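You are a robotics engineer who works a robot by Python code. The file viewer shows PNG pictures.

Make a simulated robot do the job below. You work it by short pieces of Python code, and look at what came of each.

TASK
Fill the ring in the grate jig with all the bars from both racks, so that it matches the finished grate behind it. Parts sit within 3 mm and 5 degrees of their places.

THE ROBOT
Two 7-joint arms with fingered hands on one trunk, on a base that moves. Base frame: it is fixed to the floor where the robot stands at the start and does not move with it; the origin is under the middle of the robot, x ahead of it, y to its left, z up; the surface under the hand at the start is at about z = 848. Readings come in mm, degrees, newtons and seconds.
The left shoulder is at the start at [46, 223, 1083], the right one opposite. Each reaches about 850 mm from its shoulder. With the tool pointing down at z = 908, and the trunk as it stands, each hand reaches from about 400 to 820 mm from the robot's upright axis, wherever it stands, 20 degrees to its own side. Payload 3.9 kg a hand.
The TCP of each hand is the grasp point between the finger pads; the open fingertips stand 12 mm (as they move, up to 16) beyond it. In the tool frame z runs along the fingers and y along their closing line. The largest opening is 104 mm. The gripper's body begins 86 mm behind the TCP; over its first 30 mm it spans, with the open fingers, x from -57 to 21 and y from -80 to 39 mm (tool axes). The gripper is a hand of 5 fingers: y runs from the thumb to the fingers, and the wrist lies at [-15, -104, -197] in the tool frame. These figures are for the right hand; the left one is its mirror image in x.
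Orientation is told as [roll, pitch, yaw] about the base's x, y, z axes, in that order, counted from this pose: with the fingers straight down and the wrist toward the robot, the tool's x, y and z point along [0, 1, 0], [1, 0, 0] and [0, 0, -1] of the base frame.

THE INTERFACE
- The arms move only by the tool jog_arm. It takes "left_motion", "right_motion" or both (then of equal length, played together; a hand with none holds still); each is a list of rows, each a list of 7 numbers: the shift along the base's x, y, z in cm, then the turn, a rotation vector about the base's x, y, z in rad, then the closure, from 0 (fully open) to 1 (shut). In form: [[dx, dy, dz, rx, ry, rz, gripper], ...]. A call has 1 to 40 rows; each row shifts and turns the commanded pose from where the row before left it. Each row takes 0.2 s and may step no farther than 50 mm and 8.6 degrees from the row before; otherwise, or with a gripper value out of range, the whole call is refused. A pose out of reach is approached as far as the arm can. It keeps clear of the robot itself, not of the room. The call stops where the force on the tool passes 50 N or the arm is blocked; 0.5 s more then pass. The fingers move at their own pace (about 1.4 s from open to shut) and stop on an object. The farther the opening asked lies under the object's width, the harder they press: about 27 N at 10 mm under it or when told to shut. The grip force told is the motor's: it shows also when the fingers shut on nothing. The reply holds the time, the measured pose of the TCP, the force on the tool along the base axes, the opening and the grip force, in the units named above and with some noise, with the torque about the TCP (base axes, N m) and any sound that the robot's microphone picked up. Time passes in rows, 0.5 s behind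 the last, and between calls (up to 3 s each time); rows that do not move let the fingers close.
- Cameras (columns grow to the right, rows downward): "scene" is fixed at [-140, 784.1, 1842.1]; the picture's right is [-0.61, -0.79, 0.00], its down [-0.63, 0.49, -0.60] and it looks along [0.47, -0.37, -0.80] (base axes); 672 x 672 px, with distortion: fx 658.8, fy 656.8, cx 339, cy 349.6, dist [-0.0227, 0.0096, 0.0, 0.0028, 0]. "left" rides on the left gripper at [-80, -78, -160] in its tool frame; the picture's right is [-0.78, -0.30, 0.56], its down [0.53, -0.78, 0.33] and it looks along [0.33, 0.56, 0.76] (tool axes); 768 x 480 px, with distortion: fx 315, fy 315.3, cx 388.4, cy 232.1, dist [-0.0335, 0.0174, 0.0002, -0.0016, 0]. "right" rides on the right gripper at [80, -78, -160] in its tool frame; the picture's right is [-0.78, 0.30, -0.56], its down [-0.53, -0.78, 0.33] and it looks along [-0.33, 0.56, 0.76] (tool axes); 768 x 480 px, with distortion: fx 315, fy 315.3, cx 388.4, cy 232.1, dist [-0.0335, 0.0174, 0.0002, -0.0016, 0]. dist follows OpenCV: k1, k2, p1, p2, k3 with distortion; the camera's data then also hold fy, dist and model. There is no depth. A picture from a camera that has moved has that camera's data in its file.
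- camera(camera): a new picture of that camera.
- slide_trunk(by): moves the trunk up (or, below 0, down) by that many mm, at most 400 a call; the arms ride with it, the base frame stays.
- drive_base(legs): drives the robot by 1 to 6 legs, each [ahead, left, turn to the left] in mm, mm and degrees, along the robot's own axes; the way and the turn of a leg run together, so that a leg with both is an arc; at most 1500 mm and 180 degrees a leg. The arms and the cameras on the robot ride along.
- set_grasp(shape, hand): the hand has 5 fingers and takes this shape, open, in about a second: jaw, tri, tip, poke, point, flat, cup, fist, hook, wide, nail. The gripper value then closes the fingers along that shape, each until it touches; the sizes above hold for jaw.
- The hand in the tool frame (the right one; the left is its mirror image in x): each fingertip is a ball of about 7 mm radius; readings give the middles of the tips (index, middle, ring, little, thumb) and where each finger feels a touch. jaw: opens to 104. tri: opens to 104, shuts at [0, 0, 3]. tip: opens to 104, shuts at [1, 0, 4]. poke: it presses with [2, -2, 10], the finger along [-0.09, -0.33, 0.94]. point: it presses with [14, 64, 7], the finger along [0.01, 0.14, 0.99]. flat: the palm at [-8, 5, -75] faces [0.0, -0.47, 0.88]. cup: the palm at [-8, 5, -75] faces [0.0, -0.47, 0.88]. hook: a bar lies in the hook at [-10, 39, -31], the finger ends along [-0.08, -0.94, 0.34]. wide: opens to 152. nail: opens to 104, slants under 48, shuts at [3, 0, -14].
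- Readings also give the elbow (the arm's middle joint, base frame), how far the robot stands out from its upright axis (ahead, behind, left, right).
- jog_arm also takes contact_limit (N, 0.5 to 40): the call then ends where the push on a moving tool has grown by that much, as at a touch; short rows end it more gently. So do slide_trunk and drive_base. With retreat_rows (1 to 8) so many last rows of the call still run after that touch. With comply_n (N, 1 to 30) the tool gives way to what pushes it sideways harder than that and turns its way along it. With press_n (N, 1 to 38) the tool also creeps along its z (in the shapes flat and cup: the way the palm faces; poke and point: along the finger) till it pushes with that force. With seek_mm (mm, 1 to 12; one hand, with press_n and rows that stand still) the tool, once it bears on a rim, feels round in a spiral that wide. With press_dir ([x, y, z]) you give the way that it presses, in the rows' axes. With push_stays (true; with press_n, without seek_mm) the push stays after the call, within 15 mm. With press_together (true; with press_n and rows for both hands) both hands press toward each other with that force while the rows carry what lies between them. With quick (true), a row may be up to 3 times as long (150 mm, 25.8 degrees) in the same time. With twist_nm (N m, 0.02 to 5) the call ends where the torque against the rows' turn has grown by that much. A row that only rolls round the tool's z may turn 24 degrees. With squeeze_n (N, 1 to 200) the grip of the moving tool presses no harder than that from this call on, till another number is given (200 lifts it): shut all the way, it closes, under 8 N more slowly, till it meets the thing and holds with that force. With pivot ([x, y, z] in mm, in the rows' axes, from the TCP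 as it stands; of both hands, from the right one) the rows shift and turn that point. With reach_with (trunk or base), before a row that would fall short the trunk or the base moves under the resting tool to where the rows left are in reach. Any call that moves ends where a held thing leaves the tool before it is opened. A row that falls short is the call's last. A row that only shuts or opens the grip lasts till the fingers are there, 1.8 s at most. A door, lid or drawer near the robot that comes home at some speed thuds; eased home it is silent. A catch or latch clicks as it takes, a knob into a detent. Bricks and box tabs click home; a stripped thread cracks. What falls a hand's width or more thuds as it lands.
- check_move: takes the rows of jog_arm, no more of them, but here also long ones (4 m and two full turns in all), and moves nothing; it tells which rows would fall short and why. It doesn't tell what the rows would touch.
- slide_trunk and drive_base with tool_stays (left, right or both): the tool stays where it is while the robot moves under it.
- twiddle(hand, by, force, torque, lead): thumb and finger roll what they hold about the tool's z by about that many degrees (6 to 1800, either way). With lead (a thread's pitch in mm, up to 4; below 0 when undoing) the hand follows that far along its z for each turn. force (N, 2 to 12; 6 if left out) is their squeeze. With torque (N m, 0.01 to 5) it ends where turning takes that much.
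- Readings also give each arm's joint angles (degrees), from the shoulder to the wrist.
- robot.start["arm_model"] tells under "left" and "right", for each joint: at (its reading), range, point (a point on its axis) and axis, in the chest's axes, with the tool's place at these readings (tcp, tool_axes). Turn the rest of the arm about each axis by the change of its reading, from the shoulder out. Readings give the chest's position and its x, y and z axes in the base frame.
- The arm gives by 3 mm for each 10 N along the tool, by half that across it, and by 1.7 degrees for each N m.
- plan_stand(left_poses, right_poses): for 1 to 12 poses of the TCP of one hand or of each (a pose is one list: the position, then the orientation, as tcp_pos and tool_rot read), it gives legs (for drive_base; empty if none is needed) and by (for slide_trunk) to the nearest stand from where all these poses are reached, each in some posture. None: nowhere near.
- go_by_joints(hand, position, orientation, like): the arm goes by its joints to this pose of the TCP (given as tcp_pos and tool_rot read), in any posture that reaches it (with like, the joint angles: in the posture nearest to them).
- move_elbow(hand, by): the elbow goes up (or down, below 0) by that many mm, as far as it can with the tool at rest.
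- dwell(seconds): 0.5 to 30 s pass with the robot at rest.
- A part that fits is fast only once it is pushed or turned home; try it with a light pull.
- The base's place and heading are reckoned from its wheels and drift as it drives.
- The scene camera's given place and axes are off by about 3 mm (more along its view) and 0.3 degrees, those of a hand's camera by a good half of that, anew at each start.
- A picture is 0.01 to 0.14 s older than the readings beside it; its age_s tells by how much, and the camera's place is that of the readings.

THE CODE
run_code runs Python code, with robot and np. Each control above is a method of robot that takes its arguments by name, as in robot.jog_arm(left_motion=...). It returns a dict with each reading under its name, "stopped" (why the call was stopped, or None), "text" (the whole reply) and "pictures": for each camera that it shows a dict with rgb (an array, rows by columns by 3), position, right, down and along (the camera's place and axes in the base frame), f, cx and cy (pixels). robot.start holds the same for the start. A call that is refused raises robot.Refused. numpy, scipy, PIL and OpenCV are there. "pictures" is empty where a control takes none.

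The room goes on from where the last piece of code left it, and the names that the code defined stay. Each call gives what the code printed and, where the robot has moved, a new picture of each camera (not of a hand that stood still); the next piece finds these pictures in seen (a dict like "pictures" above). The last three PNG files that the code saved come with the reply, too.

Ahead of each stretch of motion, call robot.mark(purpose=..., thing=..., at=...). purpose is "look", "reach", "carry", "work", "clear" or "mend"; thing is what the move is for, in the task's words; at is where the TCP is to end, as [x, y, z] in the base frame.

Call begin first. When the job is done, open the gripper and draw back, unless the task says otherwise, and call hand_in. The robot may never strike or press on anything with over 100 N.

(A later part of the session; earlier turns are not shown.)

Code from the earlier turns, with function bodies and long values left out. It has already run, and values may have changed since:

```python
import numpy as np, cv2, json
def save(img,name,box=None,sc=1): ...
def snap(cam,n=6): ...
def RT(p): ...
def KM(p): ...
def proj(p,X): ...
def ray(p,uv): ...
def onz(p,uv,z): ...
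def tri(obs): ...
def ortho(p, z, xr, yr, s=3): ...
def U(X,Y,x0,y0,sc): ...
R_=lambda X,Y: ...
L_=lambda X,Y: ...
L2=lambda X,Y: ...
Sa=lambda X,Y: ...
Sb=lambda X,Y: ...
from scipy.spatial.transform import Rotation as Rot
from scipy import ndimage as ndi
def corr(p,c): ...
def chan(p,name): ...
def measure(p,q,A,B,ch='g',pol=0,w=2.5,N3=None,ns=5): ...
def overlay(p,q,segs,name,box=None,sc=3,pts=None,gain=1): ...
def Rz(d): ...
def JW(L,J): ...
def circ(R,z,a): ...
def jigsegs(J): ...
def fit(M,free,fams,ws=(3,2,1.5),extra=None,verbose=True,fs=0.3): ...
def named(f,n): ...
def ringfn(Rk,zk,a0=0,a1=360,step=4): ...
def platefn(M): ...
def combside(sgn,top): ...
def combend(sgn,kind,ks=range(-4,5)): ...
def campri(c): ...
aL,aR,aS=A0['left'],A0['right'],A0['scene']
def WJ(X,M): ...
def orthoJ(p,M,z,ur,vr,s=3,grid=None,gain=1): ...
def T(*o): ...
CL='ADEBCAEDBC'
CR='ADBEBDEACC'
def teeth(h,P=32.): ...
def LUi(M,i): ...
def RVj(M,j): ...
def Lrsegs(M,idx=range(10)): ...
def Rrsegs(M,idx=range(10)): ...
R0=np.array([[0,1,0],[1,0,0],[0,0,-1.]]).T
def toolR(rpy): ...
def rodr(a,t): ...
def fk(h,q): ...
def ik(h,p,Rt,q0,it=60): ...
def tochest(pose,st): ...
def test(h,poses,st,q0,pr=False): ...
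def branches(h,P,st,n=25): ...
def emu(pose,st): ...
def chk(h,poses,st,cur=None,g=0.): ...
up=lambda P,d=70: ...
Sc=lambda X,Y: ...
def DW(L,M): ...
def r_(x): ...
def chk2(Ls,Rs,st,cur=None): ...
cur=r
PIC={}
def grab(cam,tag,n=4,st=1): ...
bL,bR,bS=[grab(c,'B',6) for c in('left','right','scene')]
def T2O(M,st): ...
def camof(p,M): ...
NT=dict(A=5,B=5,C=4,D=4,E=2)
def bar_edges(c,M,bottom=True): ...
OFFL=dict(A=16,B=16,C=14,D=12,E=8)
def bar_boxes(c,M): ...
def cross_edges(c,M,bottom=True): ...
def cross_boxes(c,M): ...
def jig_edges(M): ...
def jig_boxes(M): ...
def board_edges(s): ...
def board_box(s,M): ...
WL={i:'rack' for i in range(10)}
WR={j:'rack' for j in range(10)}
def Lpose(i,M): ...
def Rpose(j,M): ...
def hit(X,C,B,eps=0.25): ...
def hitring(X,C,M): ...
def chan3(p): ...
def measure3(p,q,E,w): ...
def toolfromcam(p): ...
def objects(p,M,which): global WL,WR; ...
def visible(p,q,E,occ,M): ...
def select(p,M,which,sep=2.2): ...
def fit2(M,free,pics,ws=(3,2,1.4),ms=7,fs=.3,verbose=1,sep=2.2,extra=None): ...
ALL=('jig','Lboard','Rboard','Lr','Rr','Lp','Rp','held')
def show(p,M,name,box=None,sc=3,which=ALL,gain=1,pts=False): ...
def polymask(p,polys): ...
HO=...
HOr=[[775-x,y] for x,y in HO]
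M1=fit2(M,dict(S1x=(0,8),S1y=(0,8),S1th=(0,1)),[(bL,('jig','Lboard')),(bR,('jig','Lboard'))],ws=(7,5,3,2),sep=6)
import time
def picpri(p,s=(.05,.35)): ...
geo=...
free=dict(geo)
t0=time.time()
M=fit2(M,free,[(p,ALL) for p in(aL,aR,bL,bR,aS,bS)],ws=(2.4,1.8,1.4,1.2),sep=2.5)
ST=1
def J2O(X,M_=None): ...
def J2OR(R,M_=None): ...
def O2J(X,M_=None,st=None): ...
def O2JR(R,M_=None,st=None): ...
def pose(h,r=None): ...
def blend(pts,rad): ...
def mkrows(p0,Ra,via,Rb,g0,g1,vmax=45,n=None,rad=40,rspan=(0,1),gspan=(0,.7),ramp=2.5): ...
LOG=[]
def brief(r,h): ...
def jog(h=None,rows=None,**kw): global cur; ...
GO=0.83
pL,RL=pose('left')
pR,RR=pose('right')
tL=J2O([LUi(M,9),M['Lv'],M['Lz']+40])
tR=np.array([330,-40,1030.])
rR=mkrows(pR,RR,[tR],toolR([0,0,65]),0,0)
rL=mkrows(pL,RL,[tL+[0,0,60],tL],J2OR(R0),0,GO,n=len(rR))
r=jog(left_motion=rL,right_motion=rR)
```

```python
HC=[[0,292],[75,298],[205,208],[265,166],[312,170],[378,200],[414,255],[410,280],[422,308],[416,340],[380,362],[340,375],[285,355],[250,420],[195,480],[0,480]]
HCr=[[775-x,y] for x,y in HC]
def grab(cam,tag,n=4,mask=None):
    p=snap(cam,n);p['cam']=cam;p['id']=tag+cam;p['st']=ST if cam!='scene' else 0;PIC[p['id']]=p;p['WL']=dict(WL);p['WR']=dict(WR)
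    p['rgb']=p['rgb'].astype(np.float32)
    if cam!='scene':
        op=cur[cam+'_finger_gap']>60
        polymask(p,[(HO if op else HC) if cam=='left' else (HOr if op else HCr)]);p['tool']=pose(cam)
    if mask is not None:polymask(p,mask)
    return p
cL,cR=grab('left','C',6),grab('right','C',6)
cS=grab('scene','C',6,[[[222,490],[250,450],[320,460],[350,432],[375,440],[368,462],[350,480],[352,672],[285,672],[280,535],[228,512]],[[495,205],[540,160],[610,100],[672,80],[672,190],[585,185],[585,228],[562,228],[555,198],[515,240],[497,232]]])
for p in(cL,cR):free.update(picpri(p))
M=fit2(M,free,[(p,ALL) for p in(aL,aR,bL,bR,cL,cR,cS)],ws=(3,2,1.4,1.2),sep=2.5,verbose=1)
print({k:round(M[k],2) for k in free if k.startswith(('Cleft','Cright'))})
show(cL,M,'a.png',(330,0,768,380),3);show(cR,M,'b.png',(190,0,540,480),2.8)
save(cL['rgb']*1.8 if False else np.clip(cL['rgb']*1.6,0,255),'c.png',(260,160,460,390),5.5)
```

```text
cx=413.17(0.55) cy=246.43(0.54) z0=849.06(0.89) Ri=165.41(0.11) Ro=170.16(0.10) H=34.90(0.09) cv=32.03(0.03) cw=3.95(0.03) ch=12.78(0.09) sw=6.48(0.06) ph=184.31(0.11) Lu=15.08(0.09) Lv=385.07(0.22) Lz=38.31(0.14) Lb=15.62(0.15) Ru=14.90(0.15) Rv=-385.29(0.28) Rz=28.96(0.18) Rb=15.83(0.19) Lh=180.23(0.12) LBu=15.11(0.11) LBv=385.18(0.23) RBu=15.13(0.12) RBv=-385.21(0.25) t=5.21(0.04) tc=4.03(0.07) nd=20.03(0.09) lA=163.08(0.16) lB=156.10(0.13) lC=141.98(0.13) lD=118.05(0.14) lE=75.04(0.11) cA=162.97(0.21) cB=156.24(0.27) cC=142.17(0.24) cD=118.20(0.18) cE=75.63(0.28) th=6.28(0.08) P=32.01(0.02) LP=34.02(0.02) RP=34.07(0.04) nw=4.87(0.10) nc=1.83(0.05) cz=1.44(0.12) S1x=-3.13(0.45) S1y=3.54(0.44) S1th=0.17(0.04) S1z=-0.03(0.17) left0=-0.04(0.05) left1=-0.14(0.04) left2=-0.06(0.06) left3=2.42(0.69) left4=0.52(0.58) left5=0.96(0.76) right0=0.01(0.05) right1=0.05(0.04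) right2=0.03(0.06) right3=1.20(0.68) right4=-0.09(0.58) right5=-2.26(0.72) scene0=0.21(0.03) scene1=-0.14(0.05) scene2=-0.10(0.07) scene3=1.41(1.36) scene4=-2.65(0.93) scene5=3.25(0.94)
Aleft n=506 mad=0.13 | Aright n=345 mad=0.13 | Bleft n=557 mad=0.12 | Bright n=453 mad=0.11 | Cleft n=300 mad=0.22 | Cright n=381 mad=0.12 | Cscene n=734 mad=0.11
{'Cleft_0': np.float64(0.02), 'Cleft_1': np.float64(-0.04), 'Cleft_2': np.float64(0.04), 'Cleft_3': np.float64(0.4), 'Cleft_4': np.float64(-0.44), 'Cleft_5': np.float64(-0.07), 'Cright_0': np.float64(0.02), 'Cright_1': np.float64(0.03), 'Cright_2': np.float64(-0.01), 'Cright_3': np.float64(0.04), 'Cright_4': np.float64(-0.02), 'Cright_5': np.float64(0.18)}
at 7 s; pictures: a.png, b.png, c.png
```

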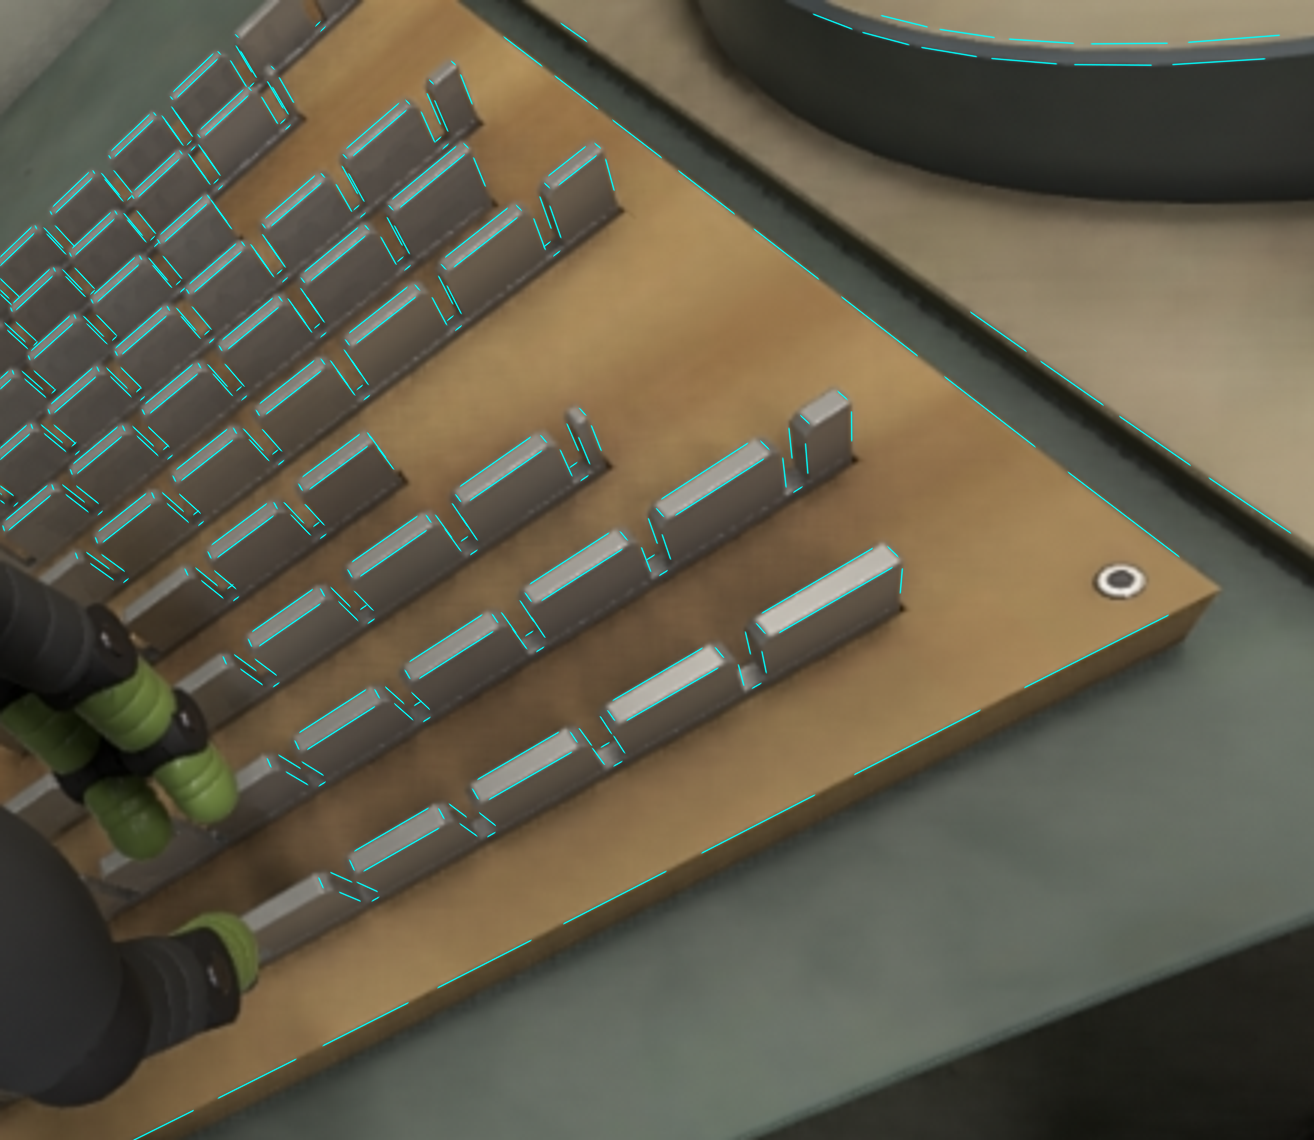

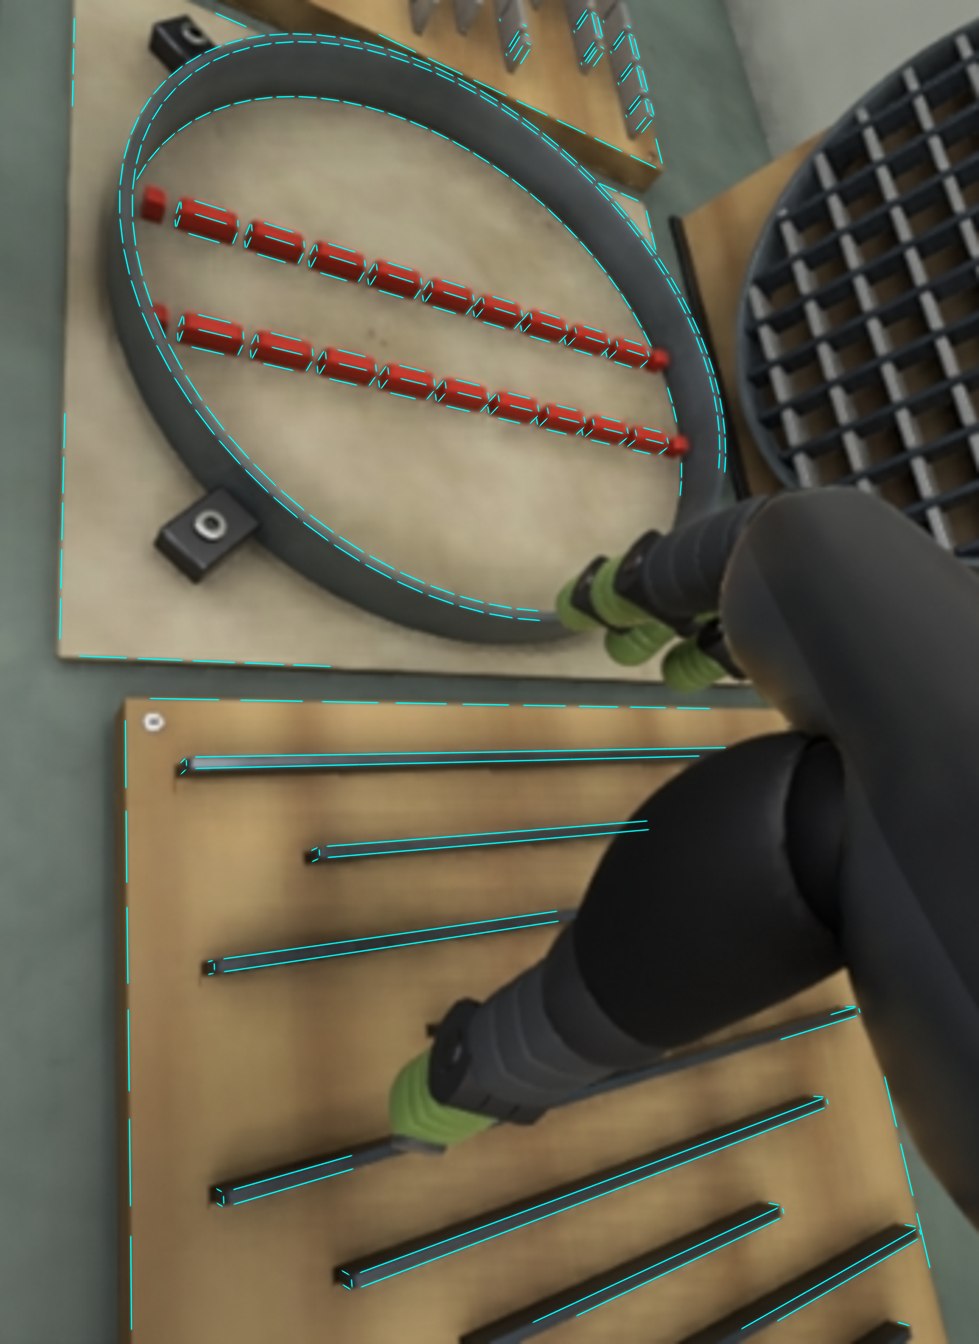

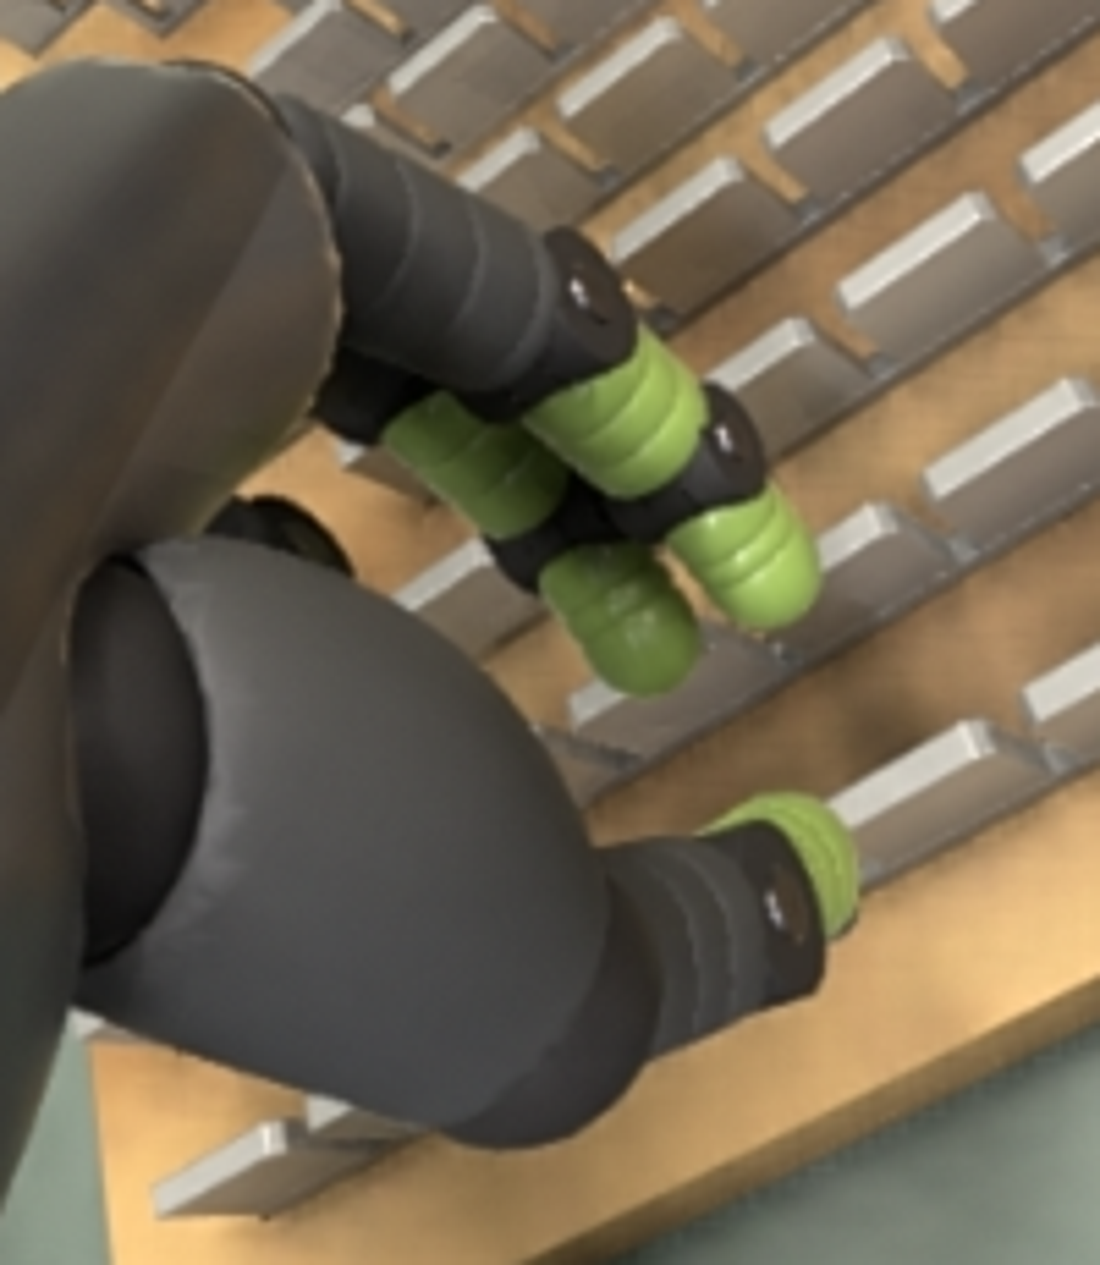

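```python
M['Ri']=166.
def camtool(p,M,pp=False):
    c=p['cam'];q=corr(p,np.array([M.get(f'{c}{i}',0.) for i in range(6)]));t,R=p['tool']
    return dict(q,position=R.T@(q['position']-t),right=R.T@q['right'],down=R.T@q['down'],along=R.T@q['along'])
qt=camtool(cL,M);print(qt['position'],qt['right'],qt['down'],qt['along'])
t,R=cL['tool'];print('nominal',R.T@(cL['position']-t),R.T@cL['right'],R.T@cL['down'],R.T@cL['along'])
def onx(q,uv,x):
    t,d=ray(q,uv);d=d[0];return t+d*(x-t[0])/d[0]
print('thumb IP',onx(qt,U(780,900,260,160,5.5),-9),onx(qt,U(780,900,260,160,5.5),-12))
print('index DIP',onx(qt,U(725,440,260,160,5.5),-17),'PIP',onx(qt,U(585,295,260,160,5.5),-19))
sg=[]
for tp in np.array(cur['left_fingertips'])[[0,1,4]]:
    d=tp-qt['position'];d/=np.linalg.norm(d);e1=np.cross(d,[1,0,0]);e1/=np.linalg.norm(e1);e2=np.cross(d,e1)
    a=np.linspace(0,2*np.pi,40);sg.append(tp+7.3*(np.cos(a)[:,None]*e1+np.sin(a)[:,None]*e2))
overlay(cL,qt,sg,'a.png',(335,215,445,355),8,gain=1.5)
```

```text
[ -80.52253389  -79.46176315 -157.62632927] [-0.77601697 -0.29974769  0.55493151] [ 0.53702588 -0.77543256  0.3321258 ] [0.33075802 0.55574784 0.7627211 ]
nominal [ -79.24009757  -78.87021773 -159.87628246] [-0.77579367 -0.29746283  0.55646505] [ 0.53592731 -0.77615486  0.33219274] [0.33299749 0.55604549 0.7616456 ]
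thumb IP [ -9.         -29.2902743  -18.71689741] [-12.         -31.39470851 -24.54342889]
index DIP [-17.          21.54979702 -10.9807536 ] PIP [-19.          28.93286361 -35.36304297]
at 7 s; pictures: a.png
```

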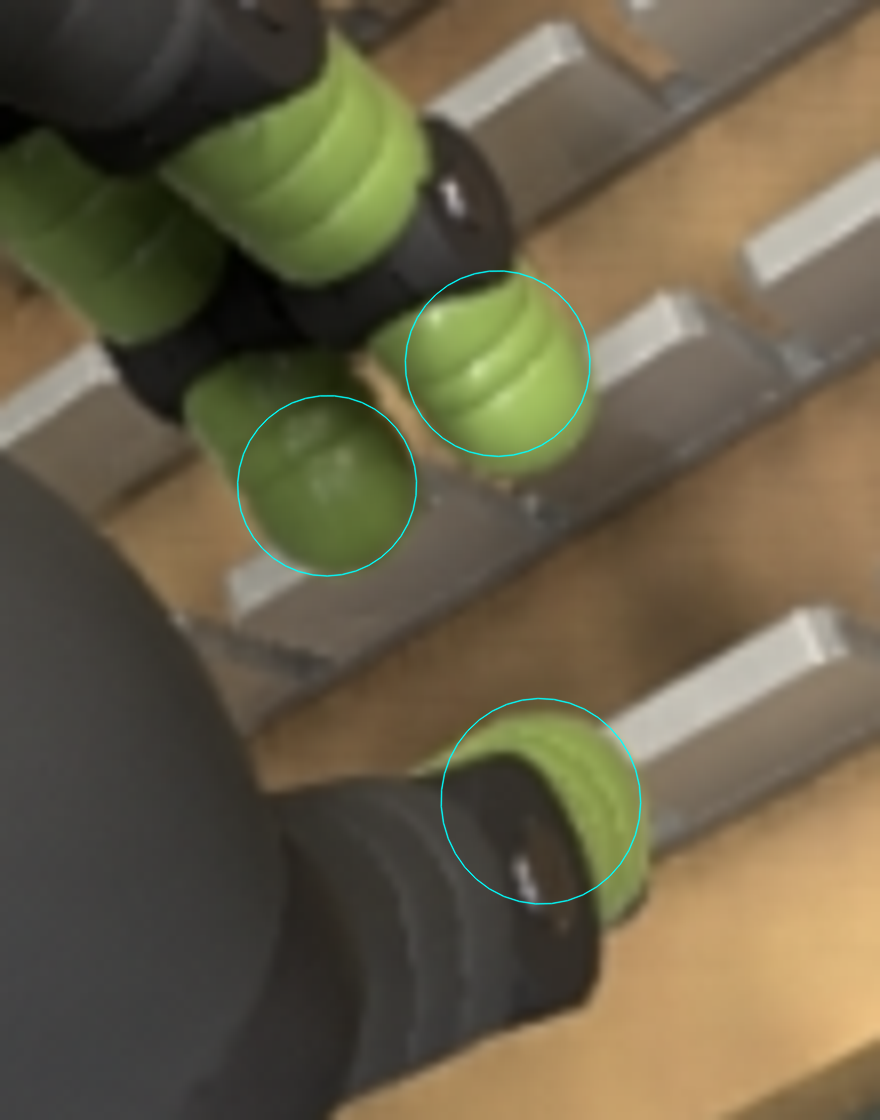

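```python
def brief(r,h):
    p,R=pose(h,r);e=Rot.from_matrix(O2JR(R)@R0.T).as_euler('xyz',degrees=True)
    print(f"t={r['time']} {h} J={O2J(p).round(1)} rot={e.round(1)} F={r[h+'_contact_force']} T={r[h+'_torque']} gap={r[h+'_finger_gap']} grip={r[h+'_grip_force']} stopped={r['stopped']}")
    known=('time','left_','right_','trunk','robot x','stands','chest','left joints allow','right joints allow')
    for l in r['text'].split('\n'):
        if not l.startswith(known) or 'touch' in l or 'mean' in l:print('   !',l)
def still(g,n=1): return [[0,0,0,0,0,0,g]]*n
GD=3.7
tg=J2O([LUi(M,9),M['Lv'],M['Lz']-GD]);p,R=pose('left')
robot.mark(purpose='reach',thing='nearest notched bar in the left rack',at=list(tg.round()))
rows=mkrows(p,R,[tg+[0,0,20],tg],J2OR(R0),GO,GO,vmax=14,rspan=(0,.5),ramp=2)+still(GO)+still(1)+still(1,2)
print(len(rows));r=jog('left',rows);print(r['left_fingertips'])
```

```text
9
t=9.7 left J=[-137.6  385.9   33.8] rot=[0.  0.3 0.4] F=[3.6, 2.1, 0.2] T=[0.0, -0.09, 0.08] gap=0.0 grip=27.2 stopped=None
   ! left_mean force: [1.41, 0.73, 0.38]
   ! left_touch: [[-10.7, 1.4, 5.0], [6.6, 2.3, 4.1], -, -, [-0.4, -4.1, 1.9]]
   ! right_mean force: [0.1, 0.02, -0.21]
[[-10.8, 5.3, 4.5], [6.3, 5.9, 2.7], [24.1, -6.7, -59.5], [36.1, -6.6, -66.2], [-1.1, -7.4, 1.6]]
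at 10 s; pictures: scene, left
```

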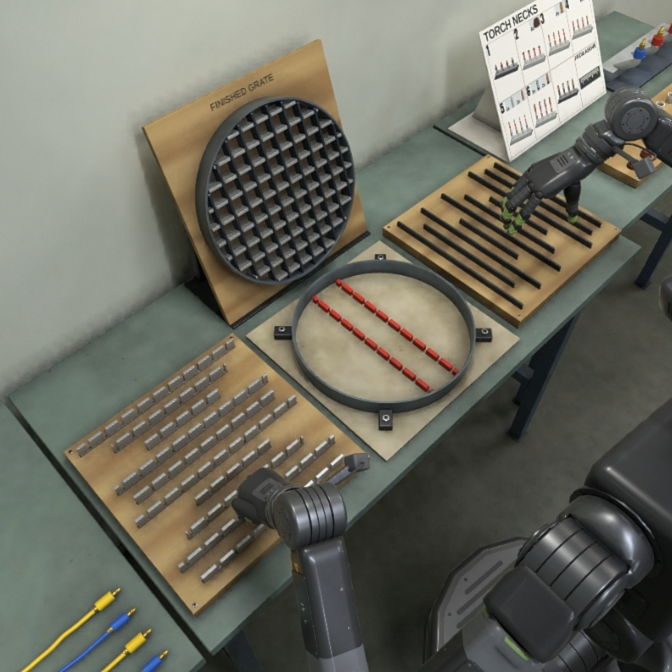

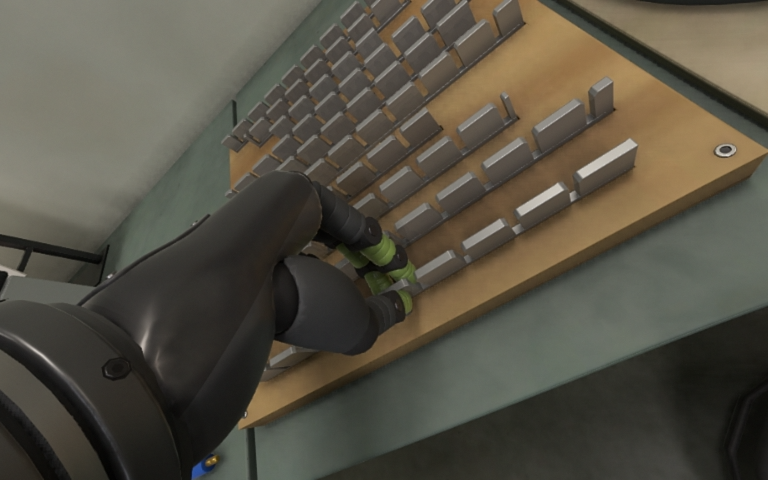

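```python
dL=grab('left','D',4)
p,R=pose('left')
robot.mark(purpose='carry',thing='notched bar',at=list(J2O([-80,0,31]).round()))
rows=mkrows(p,R,[p+[0,0,52]],R,1,1,vmax=14,ramp=2)
print(len(rows));r=jog('left',rows);print(r['left_fingertips'])
WL[9]='hand'
eL=grab('left','E',6)
save(np.clip(eL['rgb']*1.3,0,255),'a.png',(230,100,700,420),2.9)
```

```text
6
t=11.3 left J=[-138.6  382.9   88.1] rot=[0.1 0.4 0.2] F=[-0.5, -1.1, -3.6] T=[-0.02, -0.01, 0.0] gap=0.0 grip=27.2 stopped=None
   ! left_touch: [[-8.4, 2.2, 3.9], [9.3, 2.4, 2.9], -, -, [-0.3, -3.1, 3.2]]
[[-7.6, 6.0, 5.9], [9.0, 5.6, 4.2], [25.3, -4.4, -65.8], [36.4, -6.2, -70.5], [0.4, -8.5, 1.9]]
at 11 s; pictures: scene, left, a.png
```

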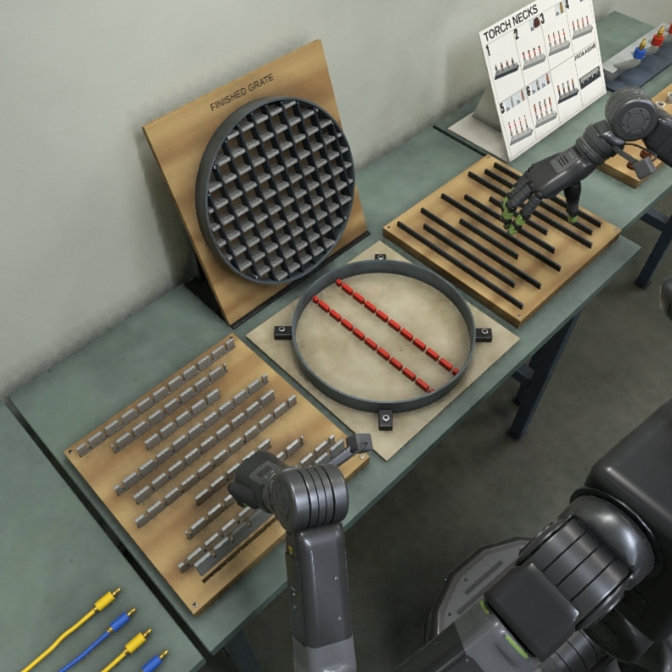

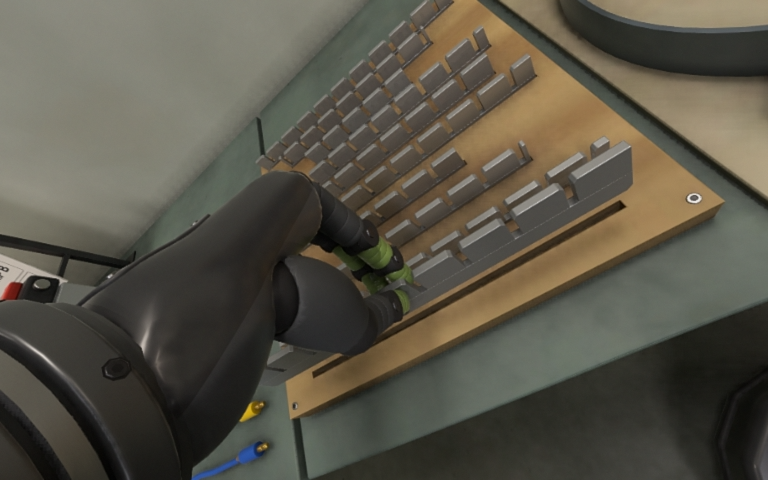

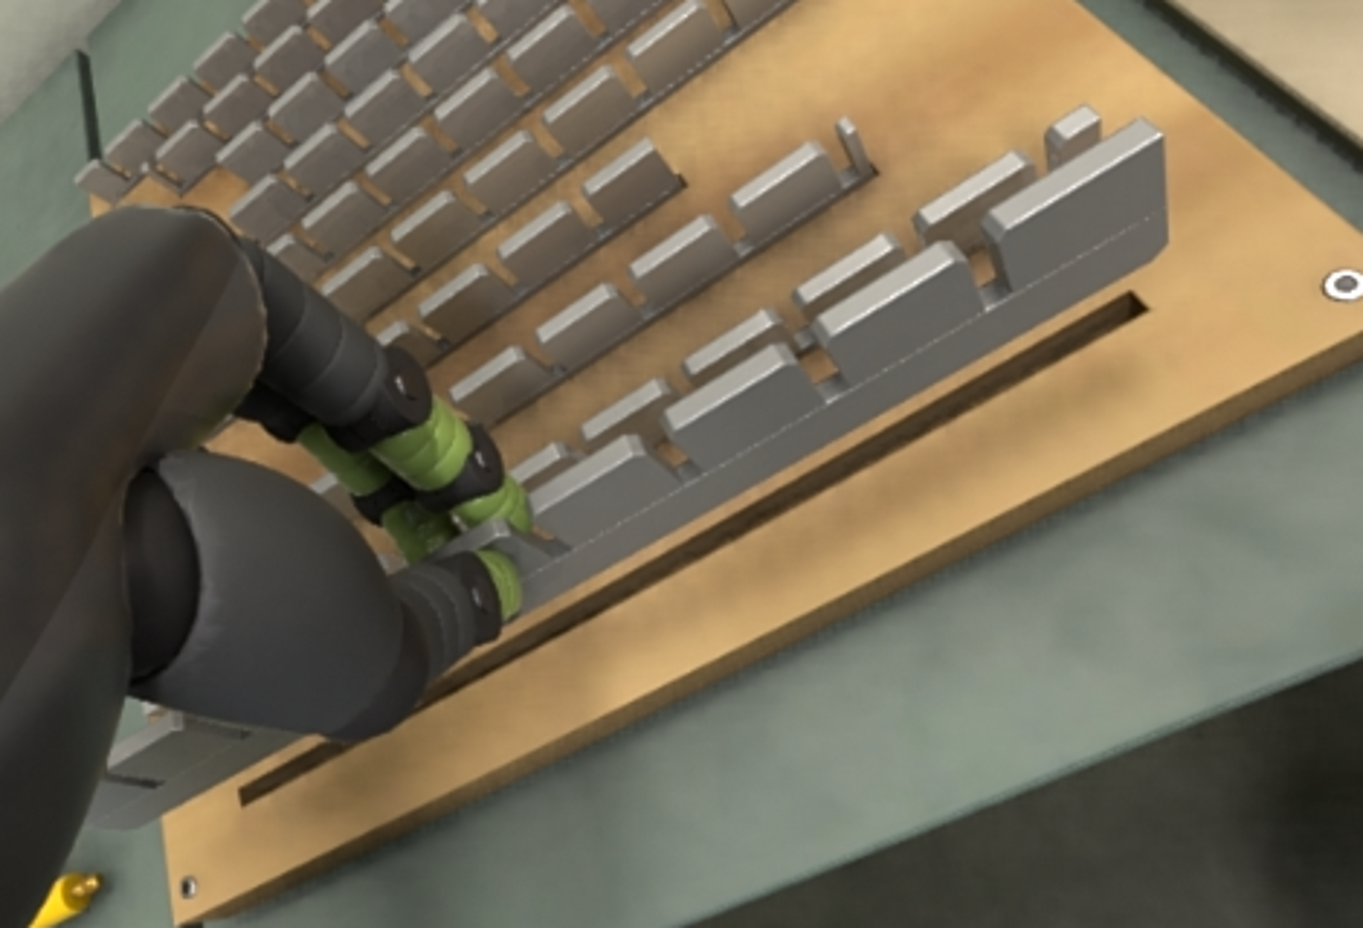

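```python
RN={'left':R0,'right':Rz(90)@R0}
def toolJ(p,M):
    a=camtool(p,M);b=camof(p,M);Ra,ta=RT(a);Rb,tb=RT(b)
    R=Rb.T@Ra;t=tb-R@ta
    return Rz(M['th']).T@R,WJ(t,M)
def inhand(n,M):
    g=lambda k:M.get(f'H{n}{k}',0.)
    return Rot.from_rotvec(np.radians([g('a'),g('b'),g('c')])).as_matrix(),np.array([g('u'),g('v'),g('z')])
def heldpose(hd,M):
    p=PIC[hd['p']];R,t=toolJ(p,M);R=R@RN[p['cam']].T;Rb,o=inhand(hd['n'],M)
    return R@Rb,t+R@o
def heldedges(hd,M):
    R,o=heldpose(hd,M);return (bar_edges if hd['s']=='L' else cross_edges)(hd['c'],M)@R.T+o
def eul(R):return Rot.from_matrix(R).as_rotvec(degrees=True)
def cmp(p,M):
    R,t=toolJ(p,M);t0,R0_=p['tool'];h=p['cam']
    print(p['id'],'vision tool',t.round(2),eul(R@RN[h].T).round(2),'minus reading',(t-O2J(t0,M,p['st'])).round(2),eul(R@O2JR(R0_,M,p['st']).T).round(2))
eL['held']=[dict(s='L',c='C',n='E',p='Eleft')];M.update(HEz=4.,HEu=-1,Hb=35.)
fr={};[fr.update(picpri(p,(.3,2))) for p in(cL,dL,eL)]
M=fit2(M,fr,[(p,('jig','Lboard','Lr')) for p in(cL,dL,eL)],ws=(4,3,2,1.4),sep=2.5)
for p in(cL,dL,eL):cmp(p,M)
def hpri(n,z=4.):return {f'H{n}u':(0,2),f'H{n}v':(0,3),f'H{n}z':(z,2),f'H{n}a':(0,2),f'H{n}b':(0,4),f'H{n}c':(0,2)}
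M2=fit2(M,dict(hpri('E'),Hb=(35,2)),[(eL,('held',))],ws=(5,4,3,2,1.4),sep=2.5)
show(eL,M2,'a.png',(230,100,700,420),2.9,gain=1.3,which=('held',),pts=True)
for l in LOG:print(l['left_tcp_pos'],l['left_tool_rot'],l['left_joint angles'],l['chest position'])
```

```text
Cleft n=308 mad=0.22 | Dleft n=241 mad=0.23 | Eleft n=272 mad=0.20
Cleft vision tool [-136.36  384.94   79.01] [-0.02 -0.12  0.01] minus reading [ 0.08 -0.73  0.05] [-0.02  0.08  0.05]
Dleft vision tool [-137.48  386.17   32.64] [-0.15  0.34  0.27] minus reading [ 0.13  0.26 -1.13] [-0.15  0.04 -0.09]
Eleft vision tool [-138.34  382.29   87.54] [0.04 0.56 0.12] minus reading [ 0.22 -0.6  -0.52] [-0.06  0.16 -0.04]
HEu=-1.88(0.45) HEv=1.23(0.14) HEz=1.75(0.92) HEa=-2.11(0.45) HEb=-2.19(1.03) HEc=0.57(0.18) Hb=34.36(1.50)
Eleft n=17 mad=0.30
[231.2, 617.9, 928.0] [0.0, -0.2, 6.4] [7.5, 63.6, 26.8, 128.9, 62.4, -95.0, 28.8] [-153.5, 206.1, 1088.5]
[230.0, 618.0, 882.8] [0.0, 0.3, 6.8] [1.6, 58.2, 26.3, 129.6, 55.9, -91.4, 26.3] [-151.9, 206.0, 1087.9]
[229.4, 614.9, 937.1] [0.1, 0.4, 6.6] [9.1, 65.1, 26.4, 128.9, 64.1, -96.3, 29.9] [-152.4, 206.0, 1087.9]
at 11 s; pictures: a.png
```

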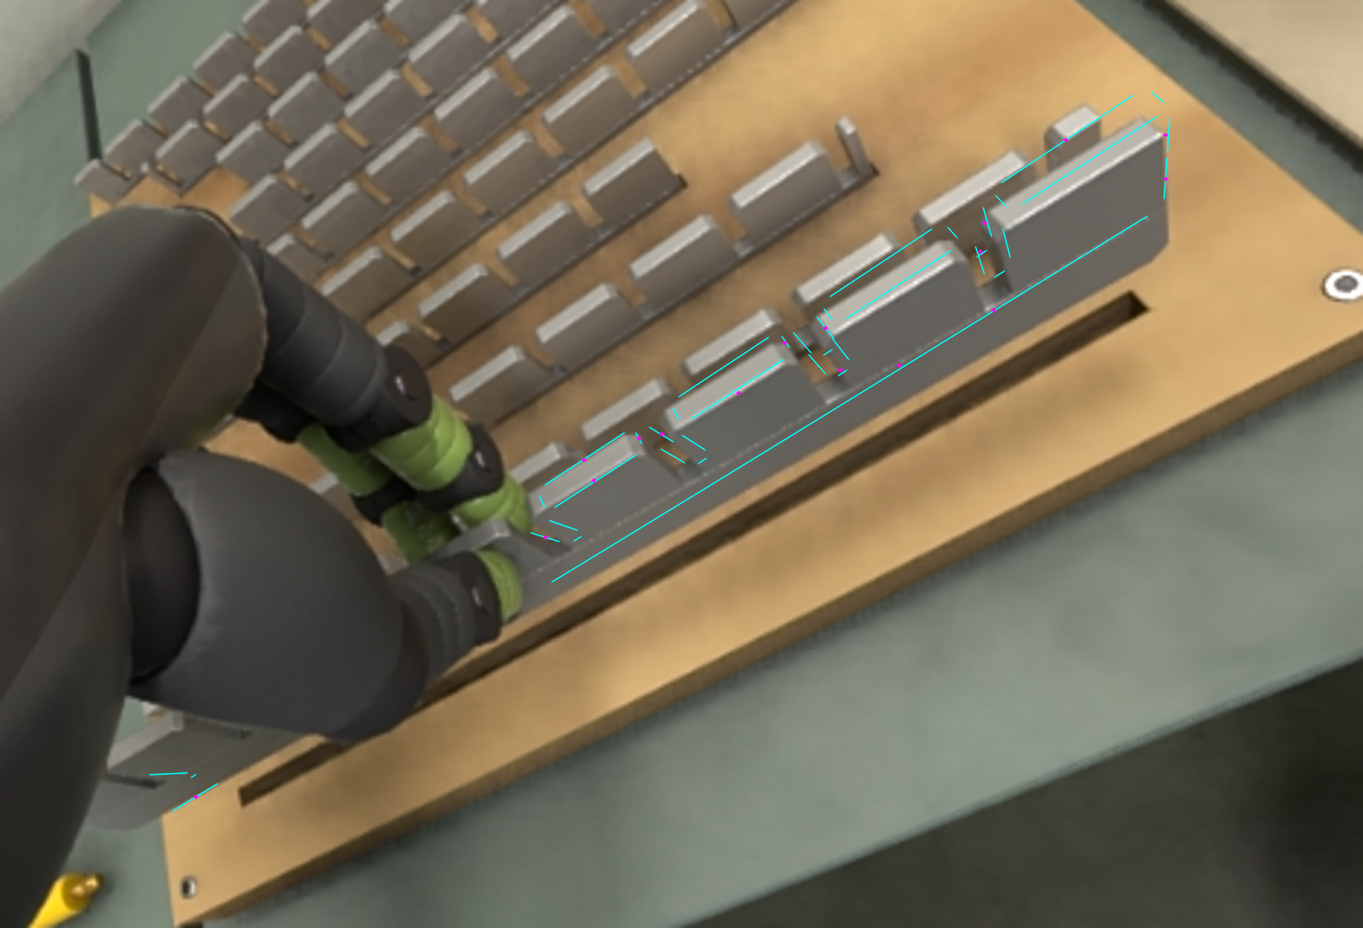

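```python
def gradim(p,sig):
    key=f'_gr{sig}'
    if key not in p:
        im=np.asarray(p['rgb'],np.float32);gx=np.stack([ndi.gaussian_filter(im[...,i],sig,order=(0,1)) for i in range(3)],-1);gy=np.stack([ndi.gaussian_filter(im[...,i],sig,order=(1,0)) for i in range(3)],-1)
        p[key]=np.stack([(gx*gx).mean(-1),(gx*gy).mean(-1),(gy*gy).mean(-1)],-1)*(sig*2.5)**2
    return p[key]
def coarse(M,n,views,sd=(1.5,1.5,1.5,2,4,2.5),N=1500,its=9,seed=0,restarts=3):
    """cross-entropy search for the in-hand pose n over pictures 'views'"""
    keys=[f'H{n}{k}' for k in'uvzabc'];x0=np.array([M.get(k,0.) for k in keys]);D=[];sd=np.array(sd,float)
    for p in views:
        hd=[h for h in p['held'] if h['n']==n][0];q,objs,Es,E,ok,vis=select(p,M,('held',))
        El=(bar_edges if hd['s']=='L' else cross_edges)(hd['c'],M)[vis]
        ln=np.linalg.norm(El[:,1]-El[:,0],axis=1);Pm=[];Tm=[]
        for e,l in zip(El,ln):
            m=max(1,int(l/7))
            for f in(np.arange(m)+.5)/m:Pm.append(e[0]+(e[1]-e[0])*f);Tm.append((e[1]-e[0])/l)
        hp=PIC[hd['p']];R,t=toolJ(hp,M);D.append((p,q,np.array(Pm),np.array(Tm),R@RN[hp['cam']].T,t))
    def score(X,sig):
        Rb=Rot.from_rotvec(np.radians(X[:,3:])).as_matrix();s=0
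        for p,q,Pm,Tm,R,t in D:
            W=(np.einsum('nij,kj->nki',Rb,Pm)+X[:,None,:3])@R.T+t;uv=proj(q,JW(W,M))
            tt=proj(q,JW(W[:1]+(Tm@Rb[0].T)@R.T,M))[0]-uv[0];tt/=np.linalg.norm(tt,axis=1)[:,None];nx,ny=-tt[:,1],tt[:,0]
            G=cv2.remap(gradim(p,sig),uv[...,0].astype(np.float32),uv[...,1].astype(np.float32),cv2.INTER_LINEAR)
            gn=G[...,0]*nx*nx+2*G[...,1]*nx*ny+G[...,2]*ny*ny;gt=G[...,0]+G[...,2]-gn
            g=np.maximum(np.sqrt(np.maximum(gn,0))-np.sqrt(np.maximum(gt,0)),0);s=s+(g/(g+15)).sum(1)
        return s-0.35*(((X-x0)/sd)**2).sum(1)
    best=[]
    for rs in range(restarts):
        g=np.random.default_rng(seed+rs);X=x0+g.normal(size=(N*2,6))*sd
        for it in range(its):
            sig=1.6 if it<3 else 1. if it<6 else .7;s=score(X,sig);el=X[np.argsort(-s)[:40]]
            C=np.cov(el.T)*.35+np.diag(sd**2)*.02*.7**it;X=np.r_[el,el[g.integers(0,40,N)]+g.multivariate_normal(np.zeros(6),C,N)]
        s=score(X,.7);best.append((s.max(),X[s.argmax()]))
    best.sort(key=lambda b:-b[0]);print('coarse',[(round(float(b[0]),1),b[1].round(1).tolist()) for b in best],'of',sum(len(d[2]) for d in D))
    return dict(M,**dict(zip(keys,best[0][1])))
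M.update(HEu=-1,HEv=0,HEz=4,HEa=0,HEb=0,HEc=0,Hb=35.)
t0=time.time();M2=coarse(M,'E',[eL]);print(time.time()-t0)
M2=fit2(M2,dict(hpri('E'),Hb=(35,2)),[(eL,('held',))],ws=(2,1.4,1.2),sep=2.5,ms=5)
show(eL,M2,'a.png',(230,100,700,420),2.9,gain=1.3,which=('held',),pts=True)
```

```text
coarse [(32.3, [-1.7, 3.3, 4.3, 0.6, 5.5, -0.2]), (32.3, [-1.8, 3.3, 4.4, 0.6, 5.5, -0.2]), (32.3, [-1.8, 3.2, 4.5, 0.7, 5.6, -0.2])] of 61
1.1158561706542969
HEu=-1.78(0.25) HEv=3.04(0.10) HEz=4.14(0.53) HEa=0.65(0.27) HEb=5.75(0.35) HEc=-0.08(0.13) Hb=34.88(0.38)
Eleft n=43 mad=0.15
at 11 s; pictures: a.png
```

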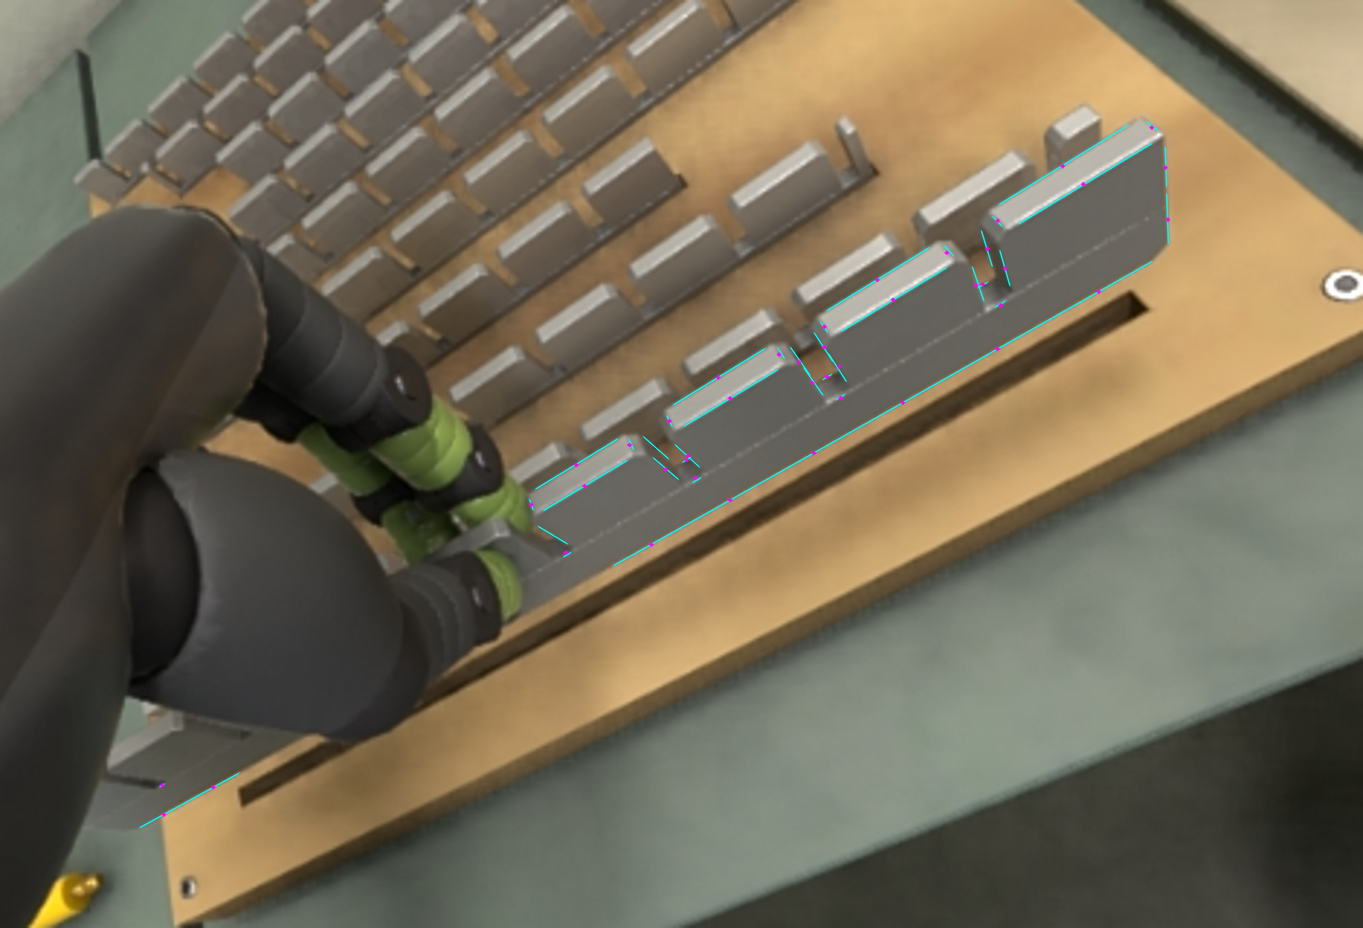

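```python
M=M2;M['Hb']=35.
def tooltarget(h,n,o,Rbar=np.eye(3)):
    Rb,oh=inhand(n,M);Rt=Rbar@Rb.T
    return J2O(np.asarray(o,float)-Rt@oh),J2OR(Rt@RN[h])
tg,Rg=tooltarget('left','E',[-80,0,77]);p,R=pose('left')
rows=mkrows(p,R,[tg+[0,0,20],tg],Rg,1,1,vmax=45,rad=25,rspan=(0,.8),ramp=3.5)
print(len(rows),robot.check_move(left_motion=rows)['text'].split('\n')[0])
r=jog('left',rows);print('target',O2J(tg).round(1),eul(O2JR(Rg)@R0.T).round(1),r['left_joint angles'],r['left_elbow'])
```

```text
12 every row is in reach
t=14.1 left J=[-78.   -1.3  70.4] rot=[-0.7 -5.7  0.2] F=[-0.4, 0.7, -3.0] T=[-0.01, -0.02, 0.0] gap=0.0 grip=26.9 stopped=None
   ! left_touch: [[-7.9, 1.7, 4.1], [8.9, 1.8, 3.8], -, -, [1.2, -2.2, 3.1]]
target [-77.8  -3.1  73.1] [-0.7 -5.7  0.1] [90.9, 23.4, -78.7, 115.7, 44.6, -102.4, 89.2] [196.2, 538.2, 1050.9]
at 14 s; pictures: scene, left
```

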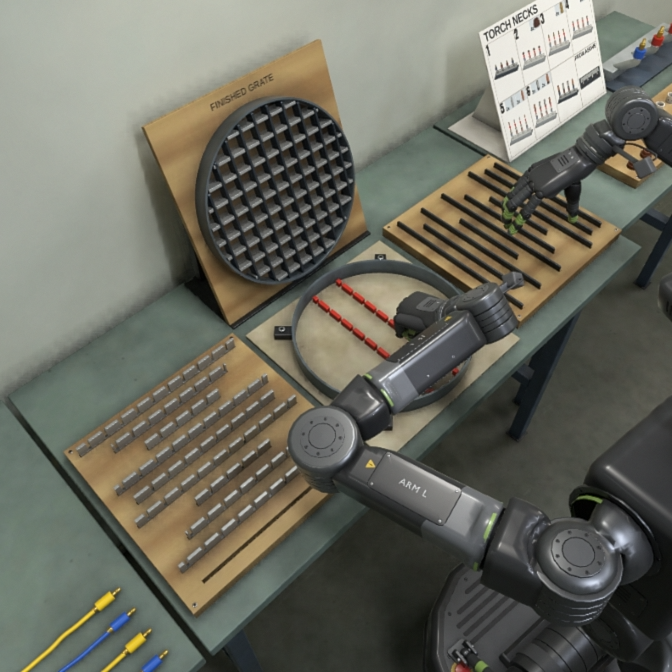

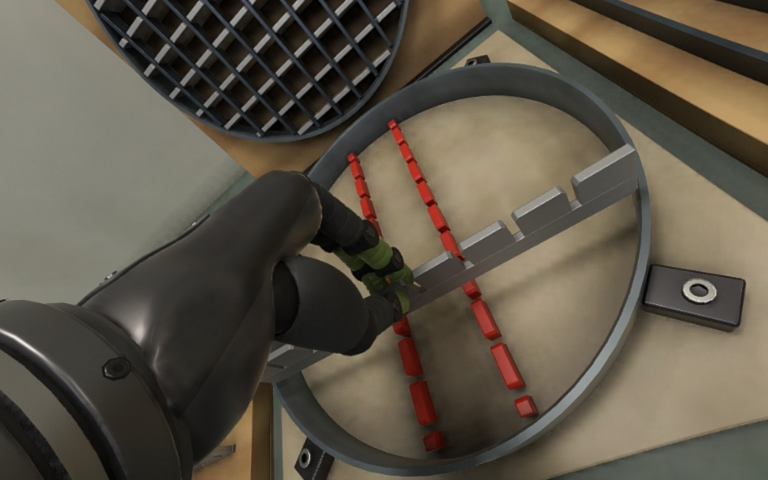

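```python
def look_held(h,s,c,tag,prev=None,other=True,M_=None,sd=(1.5,1.5,1.5,2,4,2.5),bg=('jig','Lp','Rp'),img=True,z=4.):
    global M
    p=grab(h,tag,5);hd=dict(s=s,c=c,n=tag,p=p['id']);p['held']=[hd]
    for k in'uvzabc':M[f'H{tag}{k}']=M.get(f'H{prev}{k}',0.) if prev else 0.
    M=fit2(M,picpri(p,(.25,1.5)),[(p,bg)],ws=(3,2,1.4),sep=2.5,verbose=0)
    M=coarse(M,tag,[p],sd=sd)
    pri={k:(M[k],v[1]) for k,v in hpri(tag).items()}
    M=fit2(M,dict(pri,**picpri(p,(.12,.6))),[(p,bg+('held',))],ws=(2,1.4,1.2),sep=2.5,ms=5)
    cmp(p,M);R,o=heldpose(hd,M);print('BAR in jig: o',o.round(2),'rot',eul(R).round(2))
    return p
fL=look_held('left','L','C','F','E')
show(fL,M,'a.png',(260,20,768,480),2.7,gain=1.2,pts=True)
fR=grab('right','F',5);fR['held']=fL['held']
show(fR,M,'b.png',(190,0,470,250),4.5)
```

```text
coarse [(32.0, [-1.0, -0.3, 4.3, 0.3, 5.8, -1.3]), (32.0, [-1.0, -0.3, 4.4, 0.4, 5.9, -1.3]), (32.0, [-0.9, -0.3, 4.3, 0.4, 6.0, -1.3])] of 59
HFu=-0.65(0.23) HFv=-0.44(0.09) HFz=4.07(0.48) HFa=0.31(0.29) HFb=6.52(0.20) HFc=-1.31(0.15)
Fleft n=199 mad=0.21
Fleft vision tool [-77.41   0.24  70.8 ] [-0.57 -5.69  0.14] minus reading [0.57 1.58 0.44] [0.12 0.02 0.03]
BAR in jig: o [-78.46  -0.16  74.79] rot [-0.2   0.83 -1.18]
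at 14 s; pictures: a.png, b.png
```

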